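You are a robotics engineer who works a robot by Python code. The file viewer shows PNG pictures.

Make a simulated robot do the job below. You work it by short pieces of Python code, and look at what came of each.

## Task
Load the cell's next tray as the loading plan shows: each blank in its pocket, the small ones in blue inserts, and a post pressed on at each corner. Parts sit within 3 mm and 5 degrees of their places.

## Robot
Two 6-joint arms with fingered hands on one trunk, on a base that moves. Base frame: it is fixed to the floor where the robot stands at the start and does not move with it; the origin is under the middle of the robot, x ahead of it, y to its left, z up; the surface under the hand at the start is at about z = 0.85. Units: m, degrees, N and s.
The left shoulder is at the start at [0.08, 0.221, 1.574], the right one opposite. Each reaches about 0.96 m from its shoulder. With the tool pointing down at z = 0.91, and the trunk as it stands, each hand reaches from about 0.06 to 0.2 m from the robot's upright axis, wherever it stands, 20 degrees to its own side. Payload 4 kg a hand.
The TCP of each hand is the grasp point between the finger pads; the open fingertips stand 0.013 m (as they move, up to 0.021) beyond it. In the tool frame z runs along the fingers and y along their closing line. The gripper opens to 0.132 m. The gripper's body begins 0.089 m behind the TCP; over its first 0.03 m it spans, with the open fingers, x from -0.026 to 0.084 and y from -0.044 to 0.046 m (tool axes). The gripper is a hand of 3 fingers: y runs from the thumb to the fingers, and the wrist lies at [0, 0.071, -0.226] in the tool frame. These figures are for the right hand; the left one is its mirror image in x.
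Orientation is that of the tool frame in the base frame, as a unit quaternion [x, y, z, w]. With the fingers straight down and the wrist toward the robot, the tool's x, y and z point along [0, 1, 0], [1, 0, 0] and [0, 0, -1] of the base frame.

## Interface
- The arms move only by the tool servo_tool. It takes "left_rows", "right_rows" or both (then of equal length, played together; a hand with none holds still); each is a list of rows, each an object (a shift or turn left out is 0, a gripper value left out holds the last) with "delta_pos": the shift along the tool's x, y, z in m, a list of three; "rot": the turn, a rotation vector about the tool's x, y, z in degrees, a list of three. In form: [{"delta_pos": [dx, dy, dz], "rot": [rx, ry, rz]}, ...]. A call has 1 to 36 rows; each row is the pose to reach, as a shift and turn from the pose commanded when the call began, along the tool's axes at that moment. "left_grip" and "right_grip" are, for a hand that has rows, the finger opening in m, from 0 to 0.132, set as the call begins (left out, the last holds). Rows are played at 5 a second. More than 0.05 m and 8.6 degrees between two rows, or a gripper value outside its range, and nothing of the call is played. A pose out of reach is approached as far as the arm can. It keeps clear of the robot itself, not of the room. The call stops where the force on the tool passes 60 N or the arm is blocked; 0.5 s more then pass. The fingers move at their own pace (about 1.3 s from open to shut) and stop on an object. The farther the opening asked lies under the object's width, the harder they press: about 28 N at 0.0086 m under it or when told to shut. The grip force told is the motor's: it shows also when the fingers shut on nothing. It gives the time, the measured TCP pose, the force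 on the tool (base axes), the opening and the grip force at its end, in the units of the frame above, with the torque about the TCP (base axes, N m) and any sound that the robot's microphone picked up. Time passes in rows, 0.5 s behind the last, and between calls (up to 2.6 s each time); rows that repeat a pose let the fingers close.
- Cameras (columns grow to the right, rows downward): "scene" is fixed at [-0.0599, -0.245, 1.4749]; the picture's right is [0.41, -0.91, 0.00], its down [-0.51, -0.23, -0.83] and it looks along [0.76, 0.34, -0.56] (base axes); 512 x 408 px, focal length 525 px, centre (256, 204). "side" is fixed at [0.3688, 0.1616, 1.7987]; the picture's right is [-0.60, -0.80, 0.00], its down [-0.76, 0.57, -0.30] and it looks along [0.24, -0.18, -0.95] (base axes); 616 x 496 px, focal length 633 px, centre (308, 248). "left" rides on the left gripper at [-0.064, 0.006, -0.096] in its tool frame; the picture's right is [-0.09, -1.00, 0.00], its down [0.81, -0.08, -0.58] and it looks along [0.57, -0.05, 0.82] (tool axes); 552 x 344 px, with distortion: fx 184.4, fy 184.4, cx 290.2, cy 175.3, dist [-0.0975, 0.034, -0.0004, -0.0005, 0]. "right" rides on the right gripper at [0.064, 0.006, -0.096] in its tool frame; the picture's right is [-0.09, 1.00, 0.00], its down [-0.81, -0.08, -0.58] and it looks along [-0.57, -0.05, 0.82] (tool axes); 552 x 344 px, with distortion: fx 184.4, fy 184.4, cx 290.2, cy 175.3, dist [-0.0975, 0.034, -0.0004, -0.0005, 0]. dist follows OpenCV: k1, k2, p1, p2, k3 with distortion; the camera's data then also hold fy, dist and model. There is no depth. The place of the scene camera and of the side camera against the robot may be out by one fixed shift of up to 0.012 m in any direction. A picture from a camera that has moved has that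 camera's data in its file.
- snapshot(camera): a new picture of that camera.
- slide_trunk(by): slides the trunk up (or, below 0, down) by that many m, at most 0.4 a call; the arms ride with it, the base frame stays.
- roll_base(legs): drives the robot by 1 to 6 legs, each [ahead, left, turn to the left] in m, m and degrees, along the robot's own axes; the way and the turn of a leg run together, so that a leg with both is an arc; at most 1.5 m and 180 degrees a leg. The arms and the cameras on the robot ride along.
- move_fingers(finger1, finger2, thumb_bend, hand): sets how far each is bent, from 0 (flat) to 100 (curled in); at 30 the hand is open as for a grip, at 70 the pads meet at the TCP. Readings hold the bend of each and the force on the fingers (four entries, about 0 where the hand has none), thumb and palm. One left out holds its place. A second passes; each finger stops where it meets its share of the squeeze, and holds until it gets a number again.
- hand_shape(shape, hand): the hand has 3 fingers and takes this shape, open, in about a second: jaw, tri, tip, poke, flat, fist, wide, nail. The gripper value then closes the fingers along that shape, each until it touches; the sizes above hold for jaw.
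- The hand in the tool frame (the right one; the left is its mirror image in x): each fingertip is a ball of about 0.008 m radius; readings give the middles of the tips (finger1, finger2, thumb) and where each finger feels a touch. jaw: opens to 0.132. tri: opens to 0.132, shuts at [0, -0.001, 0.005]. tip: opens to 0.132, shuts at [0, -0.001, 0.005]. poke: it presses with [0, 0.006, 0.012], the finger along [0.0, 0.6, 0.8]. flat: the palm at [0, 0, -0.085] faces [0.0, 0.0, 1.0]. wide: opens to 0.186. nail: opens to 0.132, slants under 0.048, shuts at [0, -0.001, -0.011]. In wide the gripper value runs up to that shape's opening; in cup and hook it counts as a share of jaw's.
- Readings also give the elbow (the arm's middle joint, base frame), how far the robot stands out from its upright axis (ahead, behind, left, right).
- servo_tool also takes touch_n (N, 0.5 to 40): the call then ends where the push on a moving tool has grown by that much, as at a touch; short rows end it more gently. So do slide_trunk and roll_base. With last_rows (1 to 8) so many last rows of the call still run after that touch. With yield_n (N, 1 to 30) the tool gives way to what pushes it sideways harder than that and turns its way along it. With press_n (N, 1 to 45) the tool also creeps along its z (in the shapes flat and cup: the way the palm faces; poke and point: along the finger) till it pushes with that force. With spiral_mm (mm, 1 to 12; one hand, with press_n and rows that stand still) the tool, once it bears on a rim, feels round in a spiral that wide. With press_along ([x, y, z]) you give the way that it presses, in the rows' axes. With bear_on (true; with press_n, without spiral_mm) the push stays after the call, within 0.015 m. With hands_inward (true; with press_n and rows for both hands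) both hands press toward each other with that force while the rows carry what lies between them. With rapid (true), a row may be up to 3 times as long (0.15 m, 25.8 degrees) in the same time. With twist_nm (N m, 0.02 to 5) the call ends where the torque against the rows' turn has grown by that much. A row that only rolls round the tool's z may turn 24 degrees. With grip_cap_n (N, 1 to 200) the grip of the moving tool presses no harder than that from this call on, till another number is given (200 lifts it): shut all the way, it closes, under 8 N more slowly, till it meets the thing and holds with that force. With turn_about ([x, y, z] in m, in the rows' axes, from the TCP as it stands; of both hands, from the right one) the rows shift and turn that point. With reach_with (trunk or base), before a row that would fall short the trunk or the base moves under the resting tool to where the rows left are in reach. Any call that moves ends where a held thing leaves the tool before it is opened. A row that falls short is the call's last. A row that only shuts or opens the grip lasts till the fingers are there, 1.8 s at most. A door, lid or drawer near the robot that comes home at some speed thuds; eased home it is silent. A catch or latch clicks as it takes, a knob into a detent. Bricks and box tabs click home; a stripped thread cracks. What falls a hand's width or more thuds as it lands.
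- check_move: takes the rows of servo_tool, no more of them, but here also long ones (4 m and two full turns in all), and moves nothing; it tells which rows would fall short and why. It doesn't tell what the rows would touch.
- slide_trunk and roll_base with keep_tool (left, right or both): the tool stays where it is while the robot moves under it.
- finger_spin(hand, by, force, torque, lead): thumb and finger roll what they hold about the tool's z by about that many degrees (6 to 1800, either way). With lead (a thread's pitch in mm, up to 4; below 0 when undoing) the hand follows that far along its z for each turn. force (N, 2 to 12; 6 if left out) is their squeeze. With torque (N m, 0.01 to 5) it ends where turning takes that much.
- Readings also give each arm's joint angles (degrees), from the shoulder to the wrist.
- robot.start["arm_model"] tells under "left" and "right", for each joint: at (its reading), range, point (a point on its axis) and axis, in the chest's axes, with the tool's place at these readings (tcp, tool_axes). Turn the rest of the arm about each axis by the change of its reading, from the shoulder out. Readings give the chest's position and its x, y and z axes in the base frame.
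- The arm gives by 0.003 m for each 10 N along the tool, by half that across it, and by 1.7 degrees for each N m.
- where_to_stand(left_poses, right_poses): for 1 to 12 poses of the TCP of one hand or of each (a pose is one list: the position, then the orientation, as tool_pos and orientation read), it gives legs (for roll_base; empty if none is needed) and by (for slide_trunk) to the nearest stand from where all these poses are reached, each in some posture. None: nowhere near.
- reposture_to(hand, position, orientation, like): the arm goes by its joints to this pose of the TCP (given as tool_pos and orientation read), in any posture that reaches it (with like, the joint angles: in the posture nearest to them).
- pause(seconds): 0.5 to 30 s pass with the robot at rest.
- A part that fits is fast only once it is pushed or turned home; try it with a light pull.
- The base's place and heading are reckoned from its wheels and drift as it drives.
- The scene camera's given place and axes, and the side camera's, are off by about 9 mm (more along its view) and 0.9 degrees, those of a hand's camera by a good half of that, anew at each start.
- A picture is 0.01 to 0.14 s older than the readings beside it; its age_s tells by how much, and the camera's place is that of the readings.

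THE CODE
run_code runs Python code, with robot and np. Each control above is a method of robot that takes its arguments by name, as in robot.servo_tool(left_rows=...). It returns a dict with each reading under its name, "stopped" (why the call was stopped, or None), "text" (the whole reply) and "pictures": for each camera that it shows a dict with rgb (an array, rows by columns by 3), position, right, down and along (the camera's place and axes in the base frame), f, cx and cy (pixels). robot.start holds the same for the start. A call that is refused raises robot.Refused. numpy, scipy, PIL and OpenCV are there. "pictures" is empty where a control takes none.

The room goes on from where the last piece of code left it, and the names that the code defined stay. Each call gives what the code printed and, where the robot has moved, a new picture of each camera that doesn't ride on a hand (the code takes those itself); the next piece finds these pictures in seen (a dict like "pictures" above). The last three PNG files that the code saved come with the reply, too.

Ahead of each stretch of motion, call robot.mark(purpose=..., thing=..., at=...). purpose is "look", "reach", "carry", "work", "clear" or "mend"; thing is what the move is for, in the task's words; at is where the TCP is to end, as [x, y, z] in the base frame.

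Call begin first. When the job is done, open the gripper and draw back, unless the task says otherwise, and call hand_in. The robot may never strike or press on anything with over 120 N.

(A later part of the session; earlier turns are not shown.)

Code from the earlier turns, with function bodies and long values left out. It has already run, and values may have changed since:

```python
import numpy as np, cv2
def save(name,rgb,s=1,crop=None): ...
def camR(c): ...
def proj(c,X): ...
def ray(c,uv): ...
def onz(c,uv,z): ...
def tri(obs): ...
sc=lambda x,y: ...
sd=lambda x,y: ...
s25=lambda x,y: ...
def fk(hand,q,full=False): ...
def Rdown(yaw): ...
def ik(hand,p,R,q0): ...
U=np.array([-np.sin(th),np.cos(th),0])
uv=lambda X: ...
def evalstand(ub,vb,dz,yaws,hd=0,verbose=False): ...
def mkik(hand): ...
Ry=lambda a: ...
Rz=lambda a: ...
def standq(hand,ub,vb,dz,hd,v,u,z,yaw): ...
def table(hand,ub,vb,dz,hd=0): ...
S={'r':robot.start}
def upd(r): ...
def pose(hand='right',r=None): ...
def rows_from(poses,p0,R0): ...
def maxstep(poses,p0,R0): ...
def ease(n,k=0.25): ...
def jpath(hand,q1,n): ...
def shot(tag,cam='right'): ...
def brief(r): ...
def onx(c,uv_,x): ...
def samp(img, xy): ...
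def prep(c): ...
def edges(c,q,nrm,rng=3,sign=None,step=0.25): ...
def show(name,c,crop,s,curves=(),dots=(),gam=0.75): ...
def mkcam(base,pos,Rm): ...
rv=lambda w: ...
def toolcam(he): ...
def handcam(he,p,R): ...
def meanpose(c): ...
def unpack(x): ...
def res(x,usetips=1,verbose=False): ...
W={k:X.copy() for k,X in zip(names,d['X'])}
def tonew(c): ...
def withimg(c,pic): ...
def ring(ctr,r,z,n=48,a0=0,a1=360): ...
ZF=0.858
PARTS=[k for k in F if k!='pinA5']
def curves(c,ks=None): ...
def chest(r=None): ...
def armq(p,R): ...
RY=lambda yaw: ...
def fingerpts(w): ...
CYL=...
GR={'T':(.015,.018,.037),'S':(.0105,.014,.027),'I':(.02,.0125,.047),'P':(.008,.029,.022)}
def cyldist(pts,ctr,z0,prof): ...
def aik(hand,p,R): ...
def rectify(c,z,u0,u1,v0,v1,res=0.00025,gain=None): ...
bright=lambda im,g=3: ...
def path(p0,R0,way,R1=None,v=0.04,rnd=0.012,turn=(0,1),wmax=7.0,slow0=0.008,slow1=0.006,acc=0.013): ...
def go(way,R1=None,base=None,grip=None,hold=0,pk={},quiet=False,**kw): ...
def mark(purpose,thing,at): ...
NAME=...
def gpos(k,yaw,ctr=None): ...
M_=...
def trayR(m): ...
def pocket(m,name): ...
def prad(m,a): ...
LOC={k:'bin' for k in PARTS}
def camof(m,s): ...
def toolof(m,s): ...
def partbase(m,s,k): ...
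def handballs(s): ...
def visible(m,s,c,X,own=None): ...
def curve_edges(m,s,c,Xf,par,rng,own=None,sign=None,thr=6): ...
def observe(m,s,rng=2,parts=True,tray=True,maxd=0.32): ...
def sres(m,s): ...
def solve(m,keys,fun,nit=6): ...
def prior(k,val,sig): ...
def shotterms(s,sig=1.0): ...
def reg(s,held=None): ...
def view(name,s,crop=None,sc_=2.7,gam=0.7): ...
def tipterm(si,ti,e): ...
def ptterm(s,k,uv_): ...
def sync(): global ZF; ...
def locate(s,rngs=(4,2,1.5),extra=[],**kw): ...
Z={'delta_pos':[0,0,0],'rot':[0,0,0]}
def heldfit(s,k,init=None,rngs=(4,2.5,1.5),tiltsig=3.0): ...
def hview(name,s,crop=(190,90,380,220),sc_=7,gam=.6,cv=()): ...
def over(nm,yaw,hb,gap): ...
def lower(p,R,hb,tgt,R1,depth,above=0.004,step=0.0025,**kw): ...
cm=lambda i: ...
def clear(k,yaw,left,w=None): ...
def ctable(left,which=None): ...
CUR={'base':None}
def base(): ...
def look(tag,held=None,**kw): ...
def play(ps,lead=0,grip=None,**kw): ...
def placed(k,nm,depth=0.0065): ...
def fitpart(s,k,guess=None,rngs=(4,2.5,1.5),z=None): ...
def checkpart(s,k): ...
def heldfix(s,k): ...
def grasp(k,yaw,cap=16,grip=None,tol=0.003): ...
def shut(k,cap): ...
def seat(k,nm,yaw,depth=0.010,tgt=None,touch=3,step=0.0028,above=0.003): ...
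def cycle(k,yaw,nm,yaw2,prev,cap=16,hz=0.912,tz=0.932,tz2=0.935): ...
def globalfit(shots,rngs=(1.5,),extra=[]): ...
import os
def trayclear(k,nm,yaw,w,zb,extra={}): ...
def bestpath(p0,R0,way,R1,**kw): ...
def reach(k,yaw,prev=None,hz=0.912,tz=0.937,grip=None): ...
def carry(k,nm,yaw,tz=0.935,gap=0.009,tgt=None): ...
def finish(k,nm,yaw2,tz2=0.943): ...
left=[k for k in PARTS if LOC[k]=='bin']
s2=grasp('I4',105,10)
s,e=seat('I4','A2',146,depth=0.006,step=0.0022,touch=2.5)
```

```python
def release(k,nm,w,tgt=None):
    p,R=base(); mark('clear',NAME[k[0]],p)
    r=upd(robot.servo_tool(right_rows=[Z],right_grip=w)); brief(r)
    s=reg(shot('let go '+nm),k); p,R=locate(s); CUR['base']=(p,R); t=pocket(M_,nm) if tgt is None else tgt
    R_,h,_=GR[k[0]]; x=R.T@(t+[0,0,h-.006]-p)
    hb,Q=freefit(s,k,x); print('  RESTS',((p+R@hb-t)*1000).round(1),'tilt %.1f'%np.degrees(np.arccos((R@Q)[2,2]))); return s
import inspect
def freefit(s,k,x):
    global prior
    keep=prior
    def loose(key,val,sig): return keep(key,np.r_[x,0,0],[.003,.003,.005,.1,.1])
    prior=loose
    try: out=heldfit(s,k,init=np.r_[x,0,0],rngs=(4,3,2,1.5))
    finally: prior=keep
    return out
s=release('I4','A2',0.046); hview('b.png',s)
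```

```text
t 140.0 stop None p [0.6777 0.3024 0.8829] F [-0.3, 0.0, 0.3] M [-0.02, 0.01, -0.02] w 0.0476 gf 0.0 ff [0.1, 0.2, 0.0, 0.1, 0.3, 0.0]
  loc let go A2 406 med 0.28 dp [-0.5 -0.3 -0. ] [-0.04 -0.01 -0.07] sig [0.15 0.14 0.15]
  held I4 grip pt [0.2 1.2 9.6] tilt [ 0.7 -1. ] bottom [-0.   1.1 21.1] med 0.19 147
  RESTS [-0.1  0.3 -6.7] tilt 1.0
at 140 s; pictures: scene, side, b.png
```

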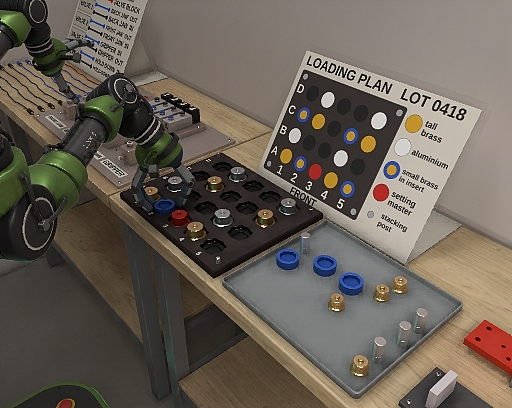

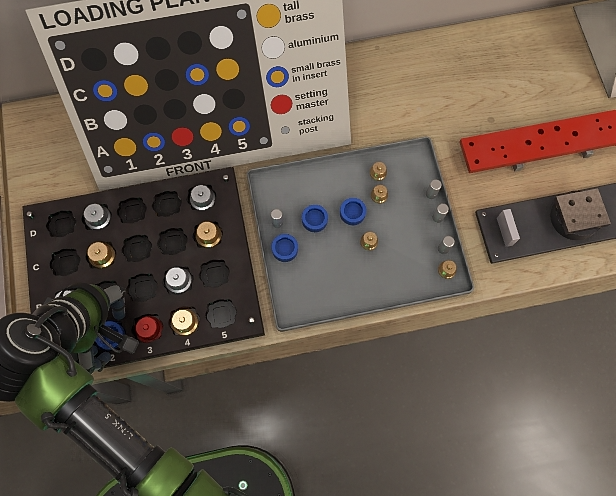

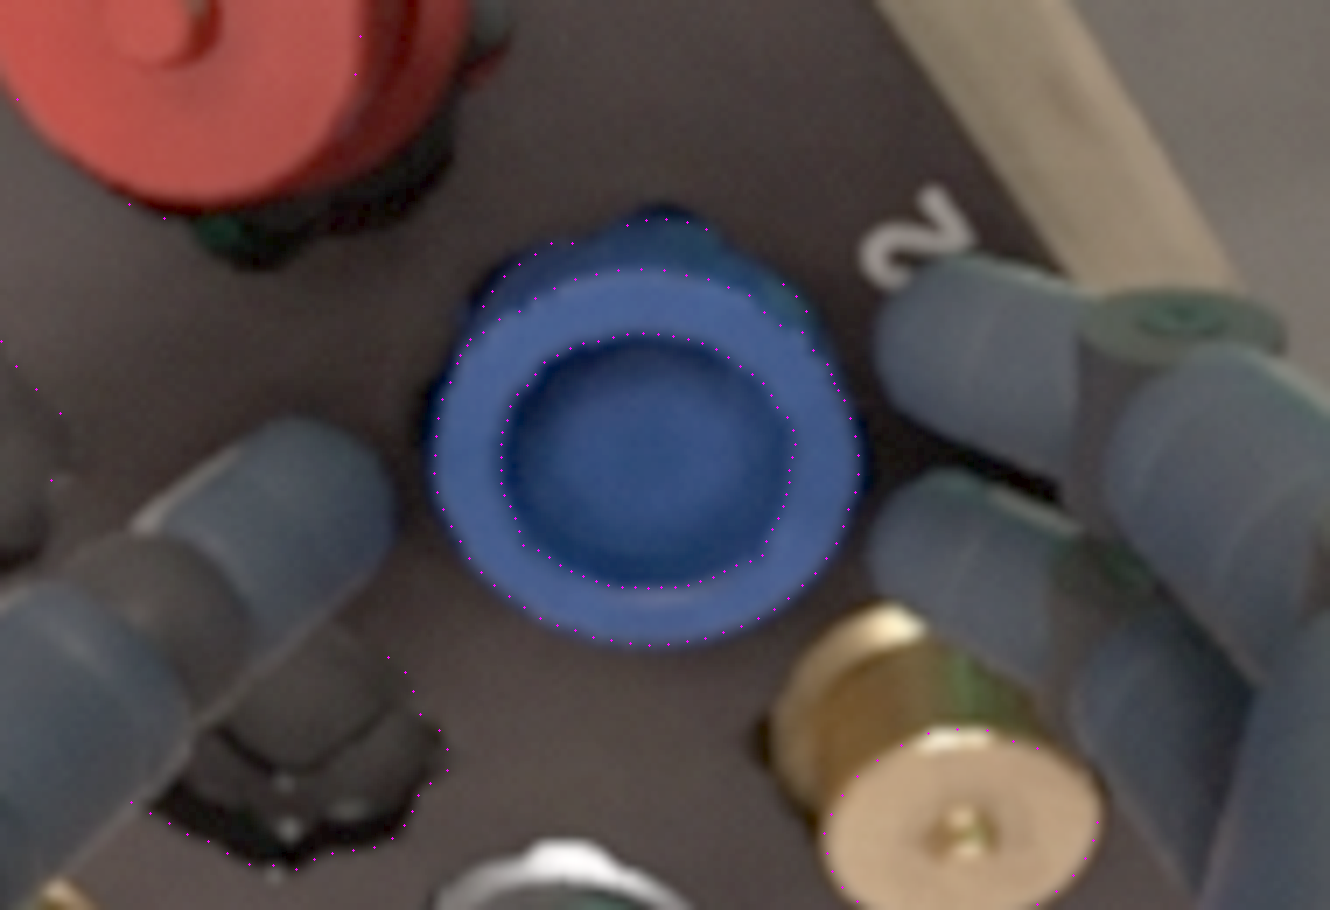

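```python
GR['I']=(.02065,.012,.046)
def reach(k,yaw,prev=None,hz=0.912,tz=0.937,grip=None,opened=False):
    p0,R0=base(); g=gpos(k,yaw); w=grip or GR[k[0]][2]
    ps=bestpath(p0,R0,[np.r_[p0[:2],tz],np.r_[g[:2],tz],np.r_[g[:2],hz]],RY(yaw),rnd=0.010)
    mark('reach',NAME[k[0]],g)
    r=play(ps,lead=1 if prev and not opened else 0,grip=None if opened else w)
    if prev: placed(*prev)
    assert not r['stopped']
    return look('hover '+k)
def icycle(k,yaw,nm,yaw2,prev,hz=0.912,tz=0.937,tz2=0.94):
    s,p,R=reach(k,yaw,prev=prev,hz=hz,tz=tz,opened=True); checkpart(s,k)
    grasp(k,yaw,10); ifinish(k,nm,yaw2,tz2)
def ifinish(k,nm,yaw2,tz2):
    s,p,R=carry(k,nm,yaw2,tz=tz2)
    tilt=np.degrees(np.arccos((R@s['hQ'])[2,2])); assert tilt<4 and abs(s['hb'][2]-CUR['rel'][2])<0.003,'tilted or slipped'
    s,e=seat(k,nm,yaw2,depth=0.006,step=0.0022,touch=2.5); hview('a.png',s)
    assert e[2]<-0.0006 and np.hypot(*e[:2])<0.0012,'not in'
    s=release(k,nm,0.046); hview('b.png',s)
left=[k for k in PARTS if LOC[k]=='bin']; print(['%d:%.1f/%s/%.0f'%(y,*clear('I2',y,left)) for y in range(114,140,4)])
icycle('I2',124,'C1',132,('I4','A2'))
```

```text
['114:1.0/P1/32', '118:2.5/I1/31', '122:3.4/I1/31', '126:4.0/I1/30', '130:2.9/I1/29', '134:2.2/I1/24', '138:1.8/I1/20']
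rows 13 margin 14 t 143.2 stop None p [ 0.6449 -0.0578  0.9126] F [0.1, 0.5, 0.6] M [-0.01, 0.0, -0.03] w 0.0466 gf 0.0 ff [0.0, 0.1, 0.0, 0.0, 0.0, 0.0]
  loc hover I2 440 med 0.24 dp [-0.2  0.7  0.2] [-0.04 -0.01  0.02] sig [0.1  0.11 0.12]
  arrival error [ 1.3 -1.2  0.1] [-0.07 -0.21  0.04]
  fit I2 moved [-0.1 -0. ] 78 med 0.20
rows 4 margin 34 t 144.5 stop None p [ 0.6421 -0.0559  0.8727] F [-0.2, 0.6, 0.4] M [-0.02, 0.03, 0.0] w 0.0466 gf 0.1 ff [0.0, 0.0, 0.0, 0.1, 0.0, 0.1]
  loc at I2 393 med 0.22 dp [-0.1  1.3  0. ] [-0.02  0.07  0.09] sig [0.06 0.08 0.08]
  arrival error [-1.1  0.5  0.2] [-0.05 -0.06  0.04]
  fit I2 moved [-0. -0.] 77 med 0.17
  part in tool [-1.  -0.  17.2]
t 145.8 stop None p [ 0.6422 -0.0561  0.8726] F [-0.3, 0.3, -0.3] M [0.01, 0.01, 0.05] w 0.0353 gf 7.4 ff [3.0, 3.5, 0.0, 0.1, 6.4, 0.0]
  tips [ 12.3  25.    4.9 -11.9  25.9   5.7   0.1 -26.1   4.4]
  held I2 grip pt [-1.3  1.   4.7] tilt [0.7 0.1] bottom [-1.3  0.9 16.7] med 0.14 144
rows 15 margin 21 t 149.4 stop None p [0.8171 0.2996 0.8934] F [0.6, -0.5, -0.3] M [-0.02, -0.03, 0.02] w 0.0354 gf 9.9 ff [4.0, 5.1, 0.0, 0.1, 8.7, 0.1]
  loc over C1 290 med 0.28 dp [-0.7 -0.3  0.3] [ 0.04 -0.09  0.03] sig [0.12 0.11 0.15]
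  arrival error [-0.   1.6  0.2] [-0.19  0.15 -0.05]
  held I2 grip pt [-1.3  0.9  3.7] tilt [0.7 0.9] bottom [-1.1  0.7 15.7] med 0.21 140
  hb [-1.4  0.7 16.6] bottom - target [0.2 1.3 9.2]
t 151.3 stop stopped in row 7 (right hand): the force on the tool changed by as much as was asked; the commanded pose now lies on the row's line, as far along as the tool got p [0.8167 0.2966 0.8826] F [-1.6, 1.1, 0.8] M [0.01, 0.02, -0.01] w 0.0355 gf 9.7 ff [4.7, 5.4, 0.1, 0.2, 8.8, 0.0]
  loc in C1 254 med 0.27 dp [-0.6  0.2  0.1] [ 0.03 -0.09  0.14] sig [0.1  0.1  0.13]
  held I2 grip pt [-1.5  0.9  4.1] tilt [0.7 1.7] bottom [-1.2  0.8 16.1] med 0.21 141
  SEAT I2 C1 [ 0.6 -0.4 -2.3] seen [ 0.4 -0.4 -1.8] tilt 1.6
t 152.4 stop None p [0.8169 0.2966 0.8828] F [0.0, 1.0, -0.5] M [0.0, 0.0, 0.01] w 0.0441 gf 0.1 ff [0.0, 0.2, 0.0, 0.0, 0.0, 0.0]
  loc let go C1 261 med 0.30 dp [-0.5  0.2  0.1] [ 0.   -0.12  0.12] sig [0.11 0.1  0.13]
  held I2 grip pt [-0.9  1.3  9.5] tilt [ 0.1 -0.7] bottom [-1.1  1.3 21.5] med 0.23 152
  RESTS [ 0.4  0.  -6.8] tilt 1.0
at 152 s; pictures: scene, side, a.png, b.png
```

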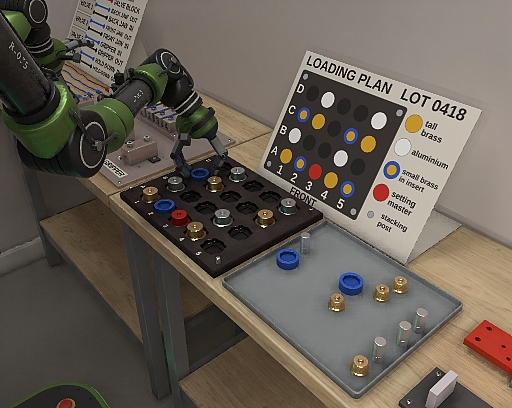

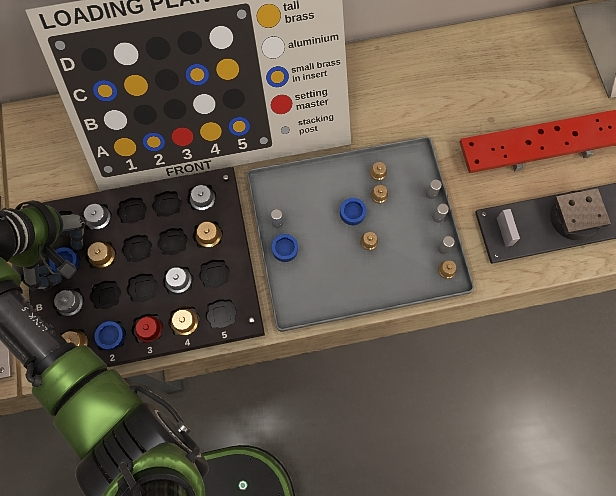

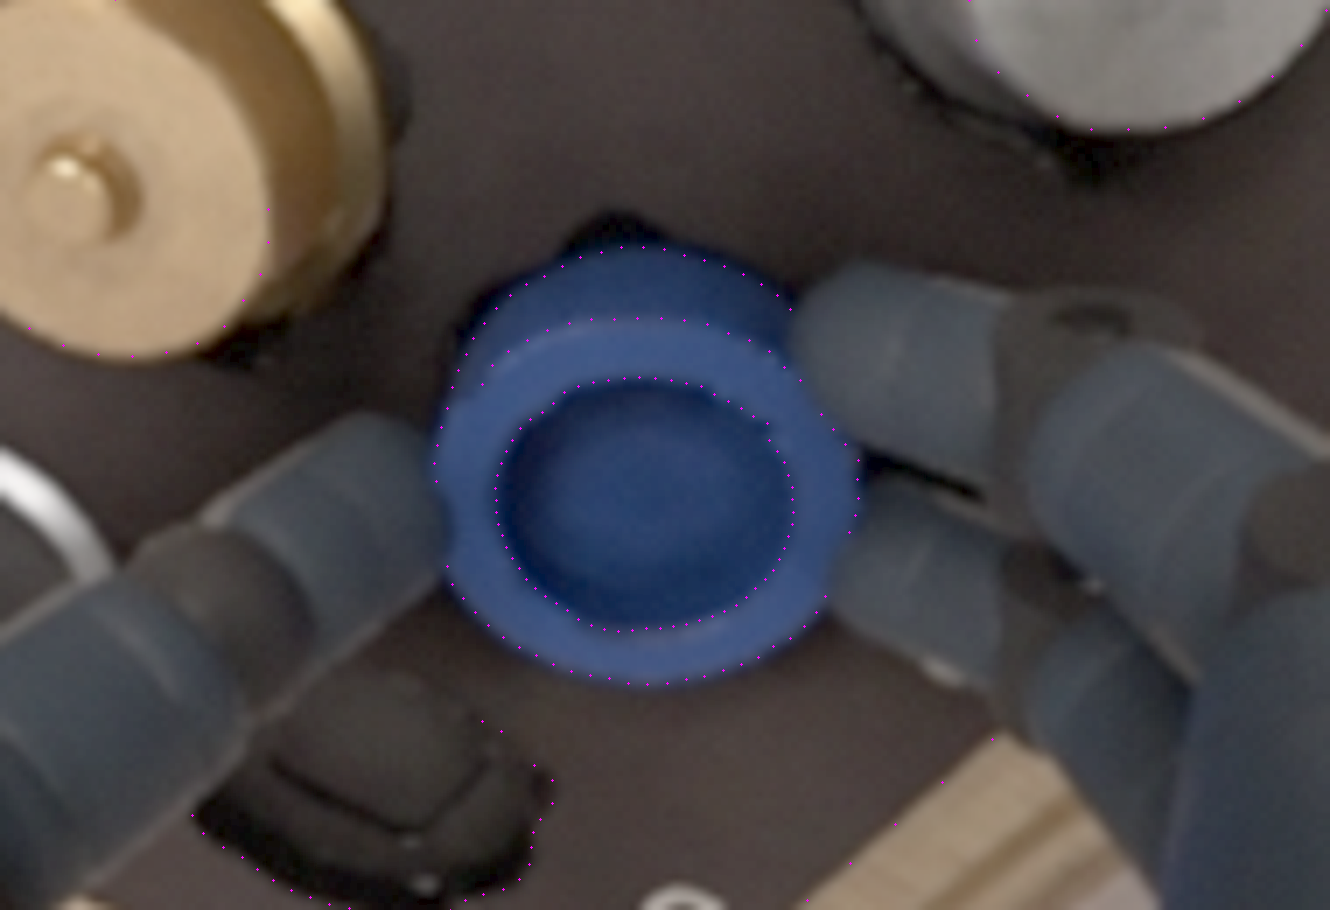

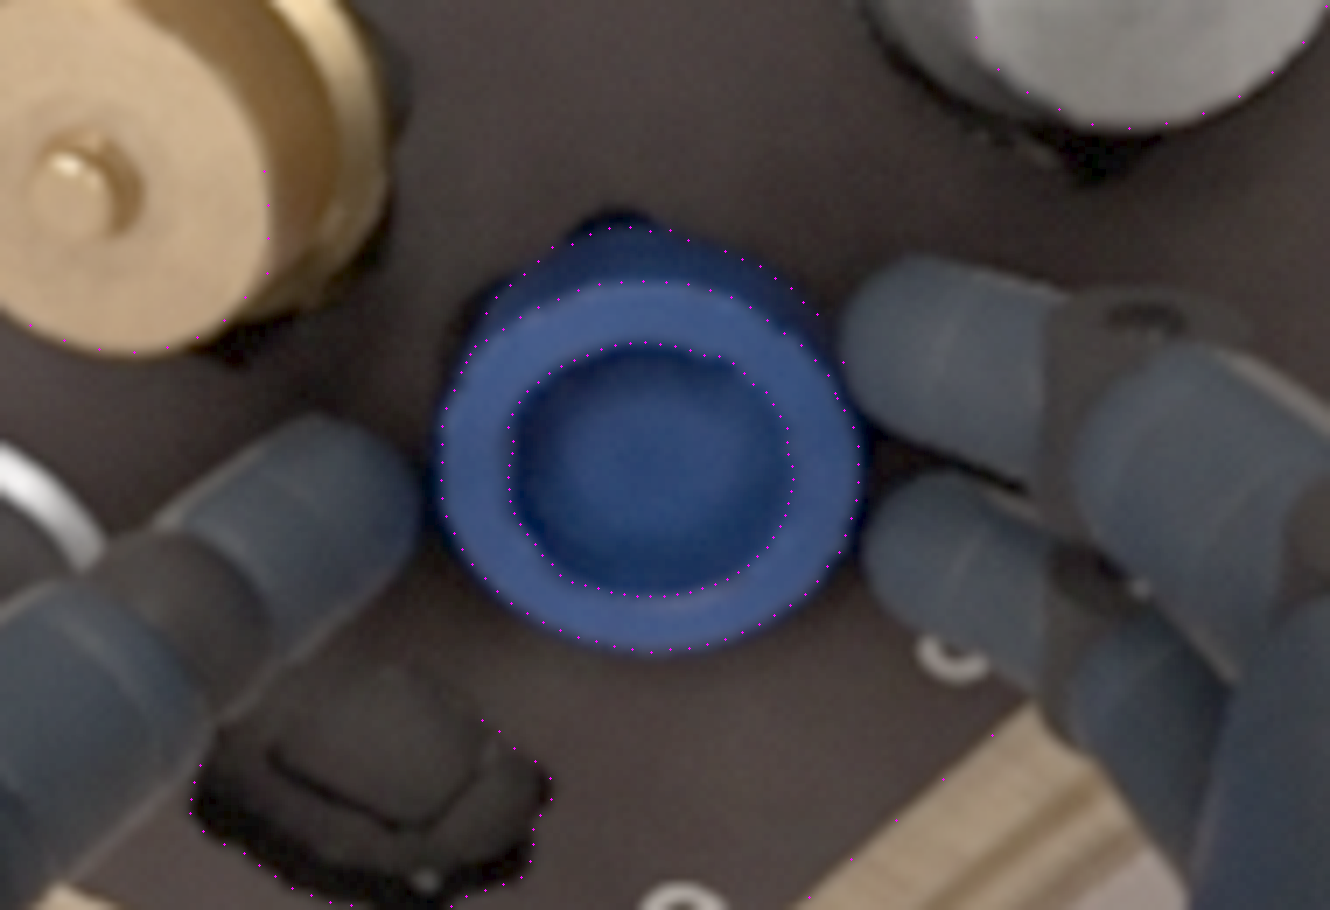

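```python
left=[k for k in PARTS if LOC[k]=='bin']; print(['%d:%.1f/%s/%.0f'%(y,*clear('I1',y,left,.045)) for y in range(148,162,2)], 'post only',['%.1f'%(1000*cyldist(np.c_[fingerpts(.045)[:,:3]@RY(y).T+gpos('I1',y),fingerpts(.045)[:,3]],W['P1'],ZF,CYL['P'])) for y in range(148,162,2)])
s,p,R=reach('I1',153,prev=('I2','C1'),hz=0.914,tz=0.937,opened=True); checkpart(s,'I1'); view('a.png',s)
```

```text
['148:0.1/wall/15', '150:0.7/wall/12', '152:1.3/wall/10', '154:2.0/wall/8', '156:2.7/wall/5', '158:2.7/P1/3', '160:1.2/P1/1'] post only ['10.1', '8.7', '7.2', '5.7', '4.2', '2.7', '1.2']
rows 13 margin 9 t 155.6 stop None p [0.631  0.0107 0.912 ] F [-0.4, -0.2, -0.8] M [0.01, -0.01, 0.0] w 0.0464 gf 0.2 ff [0.0, 0.1, 0.0, 0.0, 0.1, 0.1]
  loc hover I1 353 med 0.21 dp [0.2 0.1 0.1] [ 0.08 -0.06  0.11] sig [0.12 0.14 0.15]
  arrival error [-1.4 -0.8 -1. ] [ 0.27  0.23 -0.18]
  fit I1 moved [-0.1  0.1] 79 med 0.22
at 156 s; pictures: scene, side, a.png
```

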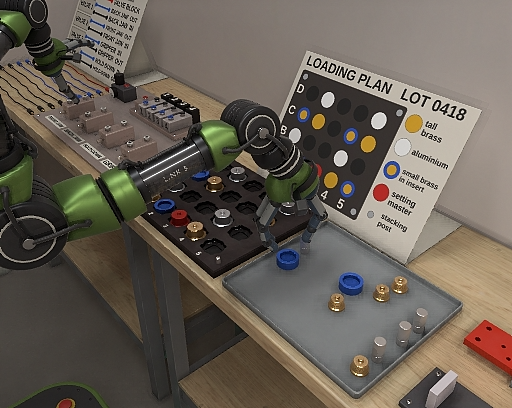

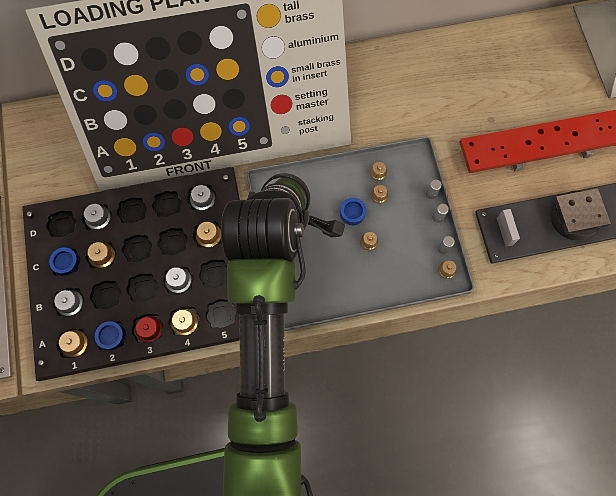

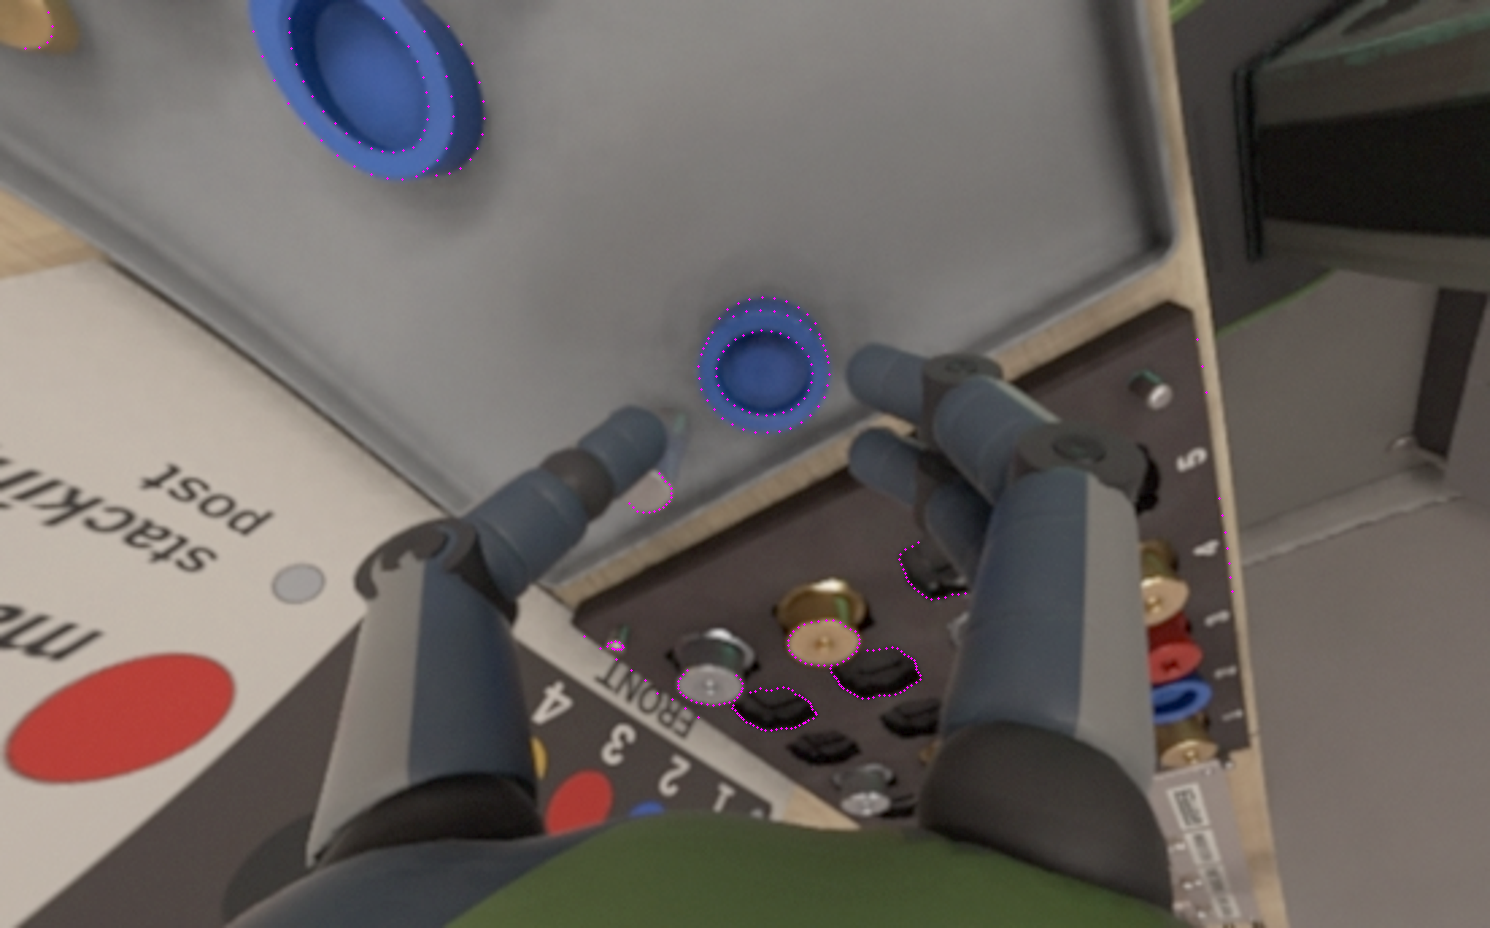

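```python
W['I1'][:2]-=0.0008*U[:2]
s2=grasp('I1',153.5,10); ifinish('I1','A5',148,0.932)
```

```text
rows 4 margin 10 t 156.8 stop None p [0.6303 0.0111 0.8718] F [-0.3, 0.6, -0.2] M [0.0, -0.01, -0.01] w 0.0464 gf 0.0 ff [0.1, 0.0, 0.0, 0.0, 0.0, 0.0]
  loc at I1 343 med 0.30 dp [ 0.1 -0.1  1.2] [ 0.   -0.03  0.01] sig [0.09 0.09 0.1 ]
  arrival error [-1.  -0.2  0.3] [-0.34  0.05 -0.16]
  fit I1 moved [-0.  -0.1] 80 med 0.20
  part in tool [-1.7  0.6 17.3]
t 158.1 stop None p [0.6304 0.0111 0.8719] F [-0.1, 1.1, 0.5] M [0.02, -0.01, 0.02] w 0.0354 gf 7.6 ff [2.3, 3.5, 0.0, 0.0, 5.8, 0.1]
  tips [ 12.1  23.2   5.  -11.9  26.9   4.5   0.8 -25.8   3.5]
  held I1 grip pt [-1.5 -0.   4.9] tilt [ 0.1 -0.8] bottom [-1.7 -0.  16.9] med 0.15 142
rows 9 margin 7 t 160.5 stop None p [0.6048 0.1496 0.8963] F [-0.6, -0.3, 0.1] M [-0.05, -0.01, -0.02] w 0.0355 gf 10.0 ff [3.8, 6.1, 0.0, 0.0, 9.4, 0.0]
  loc over A5 471 med 0.30 dp [-0.   0.6 -0.4] [ 0.02 -0.03 -0.04] sig [0.14 0.15 0.19]
  arrival error [ 1.7 -0.4  1.9] [0.26 0.08 0.15]
  held I1 grip pt [-1.1 -0.   4. ] tilt [0.3 1.5] bottom [-0.8 -0.1 16. ] med 0.23 136
  hb [-1.3 -0.1 16.7] bottom - target [ 1.5 -0.6 10.9]
t 162.4 stop stopped in row 7 (right hand): the force on the tool changed by as much as was asked; the commanded pose now lies on the row's line, as far along as the tool got p [0.6041 0.1513 0.8816] F [-0.1, -0.1, -0.3] M [0.01, -0.02, 0.0] w 0.0353 gf 10.0 ff [3.7, 6.0, 0.0, 0.1, 9.5, 0.0]
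  loc in A5 417 med 0.35 dp [ 0.6  1.1 -0.4] [ 0.02 -0.05 -0.03] sig [0.16 0.14 0.2 ]
  held I1 grip pt [-1.5 -0.2  4.3] tilt [0.6 0.3] bottom [-1.4 -0.3 16.3] med 0.18 137
  SEAT I1 A5 [ 0.6  0.6 -3.4] seen [ 0.7  0.5 -3.1] tilt 0.8
t 163.8 stop None p [0.6038 0.1513 0.8819] F [-0.1, 0.3, 1.8] M [0.01, 0.05, -0.03] w 0.0449 gf 0.0 ff [0.4, 0.6, 0.1, 0.0, 0.0, 0.0]
  loc let go A5 419 med 0.32 dp [0.9 0.4 0. ] [ 0.   -0.08 -0.05] sig [0.16 0.14 0.2 ]
  held I1 grip pt [-1.6 -1.2  9.1] tilt [ 0.3 -1. ] bottom [-1.8 -1.3 21.1] med 0.18 150
  RESTS [ 1.   0.5 -7.7] tilt 1.2
at 164 s; pictures: scene, side, a.png, b.png
```

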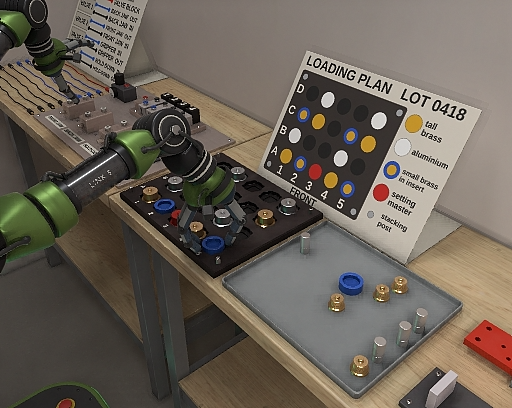

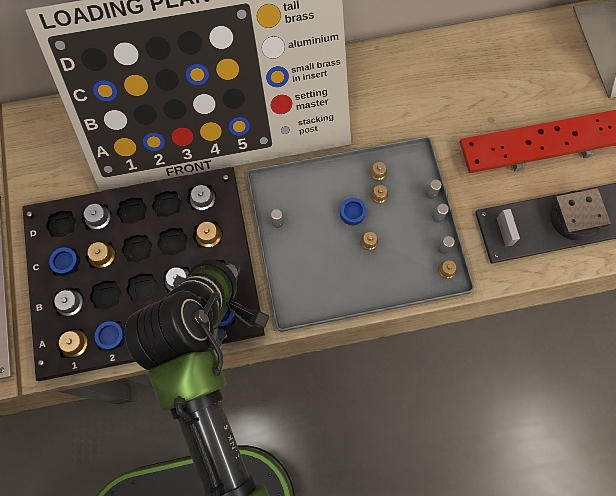

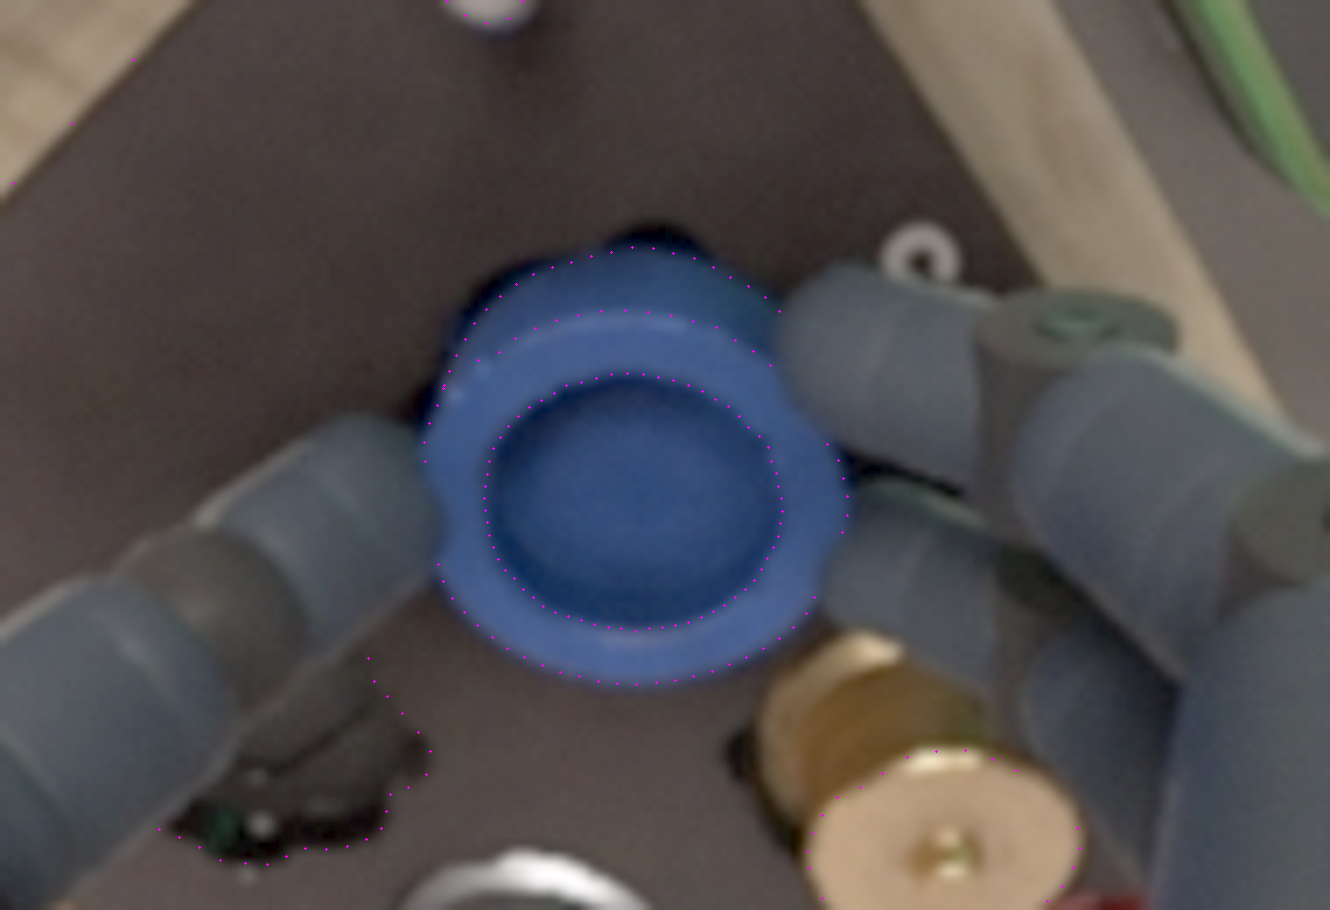

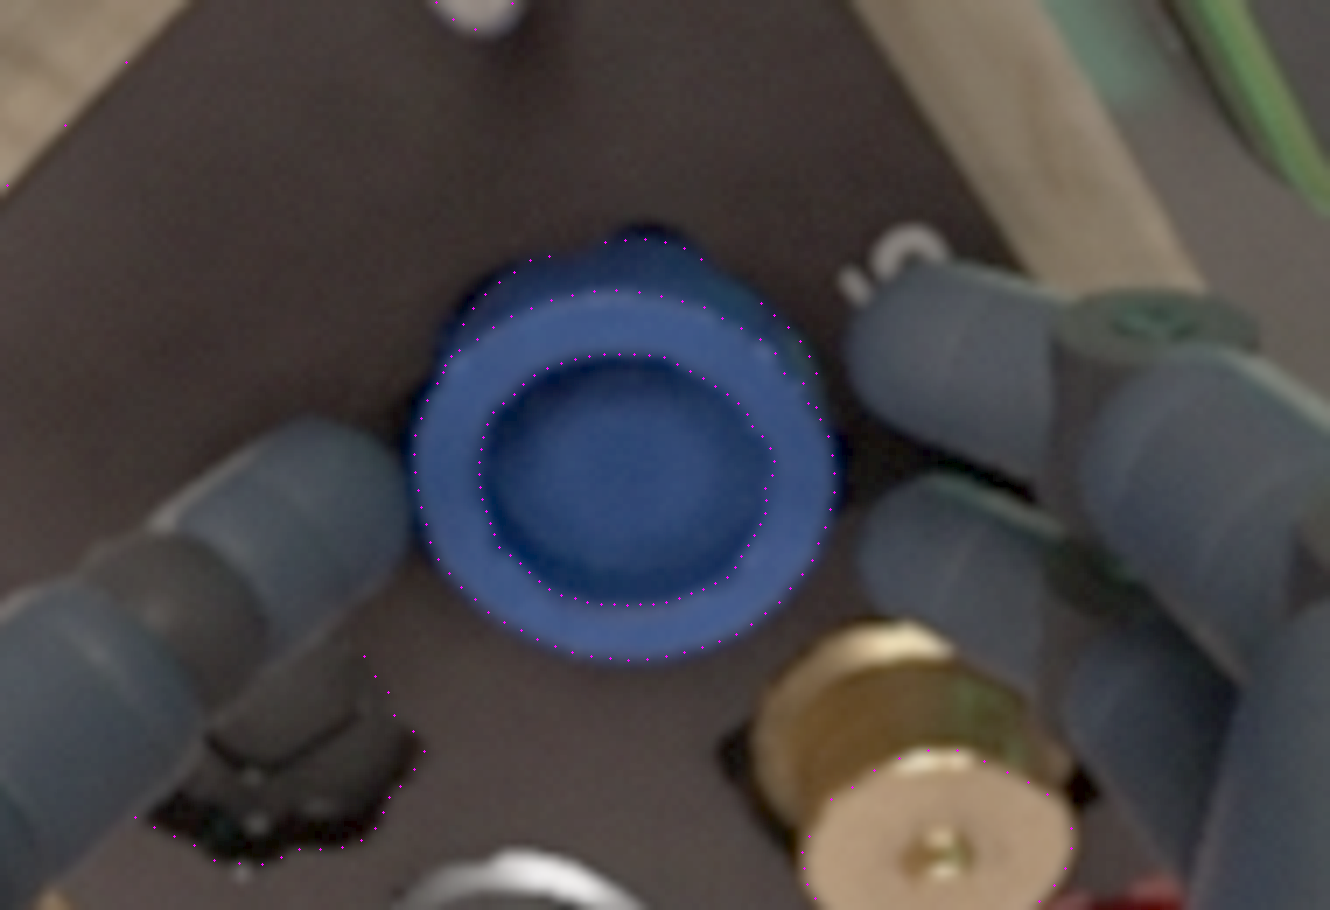

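```python
left=[k for k in PARTS if LOC[k]=='bin']; print(['%d:%.1f/%s/%.0f'%(y,*clear('I3',y,left)) for y in range(132,146,2)])
assert clear('I3',139,left)[2]>3
icycle('I3',139,'C4',132,('I1','A5'),hz=0.908,tz=0.935,tz2=0.94); os.remove('a.png')
```

```text
['132:0.8/S2/20', '134:1.9/S2/17', '136:3.2/S2/15', '138:4.5/S2/13', '140:5.8/S2/10', '142:7.2/S2/8', '144:8.6/S2/6']
rows 11 margin 7 t 166.5 stop None p [ 0.6144 -0.1138  0.9081] F [0.1, 0.6, 1.4] M [0.0, -0.02, 0.01] w 0.047 gf 0.0 ff [0.1, 0.0, 0.0, 0.1, 0.0, 0.0]
  loc hover I3 284 med 0.27 dp [0.2 0.8 0.1] [ 0.01 -0.04 -0.05] sig [0.11 0.12 0.17]
  arrival error [-1.4 -1.6  0.2] [ 0.25  0.09 -0.24]
  fit I3 moved [-0.2 -0.1] 78 med 0.21
rows 4 margin 13 t 167.8 stop None p [ 0.6162 -0.1124  0.8731] F [0.0, -0.2, -0.3] M [-0.02, 0.0, 0.0] w 0.047 gf 0.0 ff [0.0, 0.0, 0.0, 0.1, 0.0, 0.0]
  loc at I3 249 med 0.23 dp [-0.1  0.7 -0.1] [ 0.06 -0.02  0.06] sig [0.09 0.08 0.14]
  arrival error [ 0.1  0.4 -0.2] [-0.2   0.05  0.27]
  fit I3 moved [-0.1  0. ] 77 med 0.16
  part in tool [ 0.2  0.4 16.8]
t 169.1 stop None p [ 0.6164 -0.1124  0.8731] F [0.4, -0.1, 1.1] M [0.02, 0.0, 0.01] w 0.0363 gf 10.2 ff [4.4, 4.1, 0.0, 0.1, 8.3, 0.0]
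  tips [ 13.1  25.    5.3 -12.   25.1   4.4   0.5 -25.8   3.3]
  held I3 grip pt [0.2 1.  4.6] tilt [ 0.4 -1. ] bottom [ 0.   1.  16.6] med 0.13 143
rows 13 margin 12 t 172.3 stop None p [0.7469 0.1475 0.8938] F [-0.3, -0.5, 0.1] M [-0.02, 0.01, -0.02] w 0.0362 gf 9.9 ff [4.5, 4.2, 0.0, 0.0, 8.4, 0.0]
  loc over C4 376 med 0.30 dp [-0.3  0.6  0.6] [-0.03  0.06 -0.13] sig [0.09 0.11 0.1 ]
  arrival error [0.5 1.2 1.6] [-0.12 -0.19 -0.25]
  held I3 grip pt [0.4 0.9 3.8] tilt [ 0.7 -0.3] bottom [ 0.3  0.8 15.8] med 0.20 139
  hb [ 0.1  0.7 16.2] bottom - target [ 0.7  0.9 10.6]
t 174.0 stop stopped in row 6 (right hand): the force on the tool changed by as much as was asked; the commanded pose now lies on the row's line, as far along as the tool got p [0.7458 0.1451 0.8848] F [-0.4, 1.2, 1.0] M [-0.01, 0.01, 0.0] w 0.0361 gf 9.8 ff [4.5, 5.0, 0.0, 0.0, 8.5, 0.1]
  loc in C4 336 med 0.30 dp [ 0.3  0.3 -0.4] [-0.01  0.02 -0.06] sig [0.09 0.1  0.09]
  held I3 grip pt [0.2 1.2 4.1] tilt [ 1.6 -2.8] bottom [-0.3  0.9 16.1] med 0.24 142
  SEAT I3 C4 [ 0.  -1.3  0.1] seen [ 0.4 -1.   0.3] tilt 3.3
Traceback (most recent call last):
  File "code53", line 4, in <module>
    icycle('I3',139,'C4',132,('I1','A5'),hz=0.908,tz=0.935,tz2=0.94); os.remove('a.png')
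    ~~~~~~^^^^^^^^^^^^^^^^^^^^^^^^^^^^^^^^^^^^^^^^^^^^^^^^^^^^^^^^^^
  File "code50", line 13, in icycle
    grasp(k,yaw,10); ifinish(k,nm,yaw2,tz2)
                     ~~~~~~~^^^^^^^^^^^^^^^
  File "code50", line 18, in ifinish
    assert e[2]<-0.0006 and np.hypot(*e[:2])<0.0012,'not in'
           ^^^^^^^^^^^^^^^^^^^^^^^^^^^^^^^^^^^^^^^^
AssertionError: not in
at 174 s; pictures: scene, side, a.png
```

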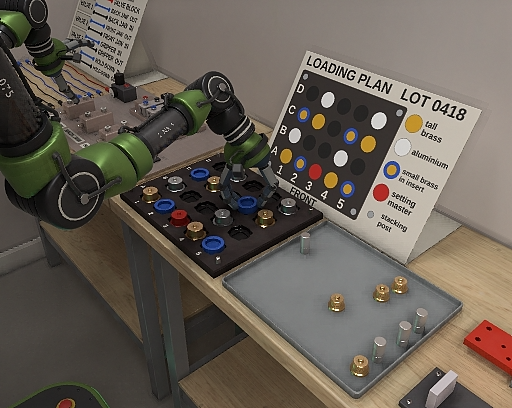

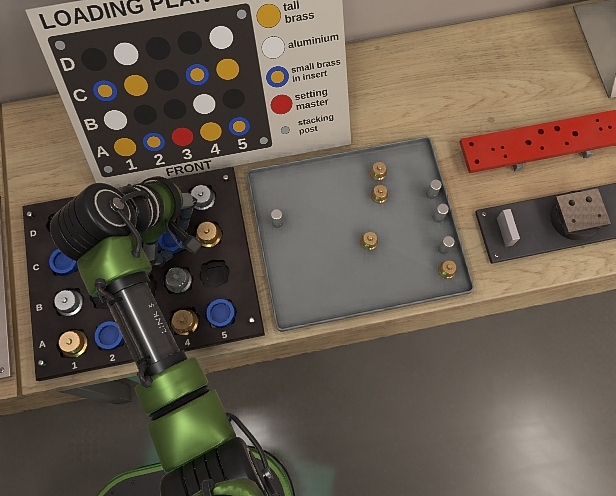

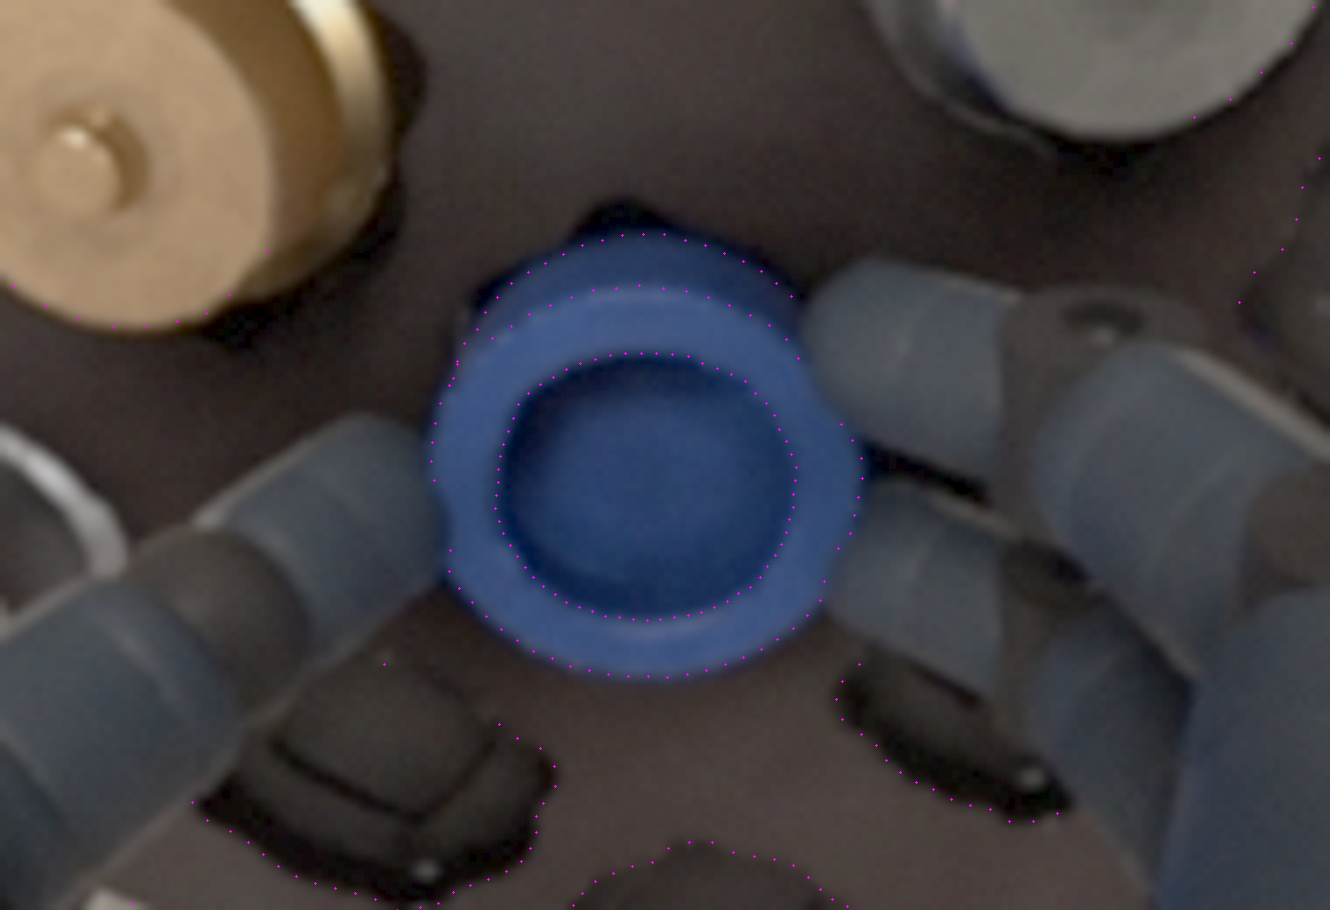

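```python
def nudge(k,nm,dxy,down,tgt=None,touch=2.5,step=0.0018):
    p,R=base(); t=pocket(M_,nm) if tgt is None else tgt; d=np.r_[dxy,0]
    n=int(np.ceil((down+.001)/step))
    ps=[(p+d*.6+[0,0,.001],R),(p+d+[0,0,.001],R)]+[(p+d+[0,0,.001-(down+.001)*i/n],R) for i in range(1,n+1)]
    mark('mend',NAME[k[0]],ps[-1][0]); r=play(ps,touch_n=touch); CUR['aim']=None
    s,p,R=look('in '+nm,k); hb2,hQ=heldfit(s,k); e=p+R@CUR['hb']-t
    print('  SEAT',k,nm,(e*1000).round(1),'seen',((p+R@hb2-t)*1000).round(1),'tilt %.1f'%np.degrees(np.arccos((R@hQ)[2,2]))); return s,e
s,e=nudge('I3','C4',[-0.0006,0.0010],0.0055); hview('a.png',s)
```

```text
rows 6 margin 35 t 175.9 stop stopped in row 6 (right hand): the force on the tool changed by as much as was asked; the commanded pose now lies on the row's line, as far along as the tool got p [0.7463 0.1459 0.8824] F [0.9, -0.7, 0.3] M [-0.02, -0.02, 0.03] w 0.0361 gf 10.0 ff [5.2, 4.3, 0.0, 0.1, 8.8, 0.1]
  loc in C4 329 med 0.28 dp [0.  0.2 0.3] [-0.01  0.05 -0.1 ] sig [0.08 0.1  0.09]
  held I3 grip pt [-0.1  0.8  4.3] tilt [ 1.1 -1.4] bottom [-0.3  0.6 16.3] med 0.21 140
  SEAT I3 C4 [-0.  -0.1 -1.9] seen [ 0.5 -0.  -2. ] tilt 1.8
at 176 s; pictures: scene, side, a.png
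```

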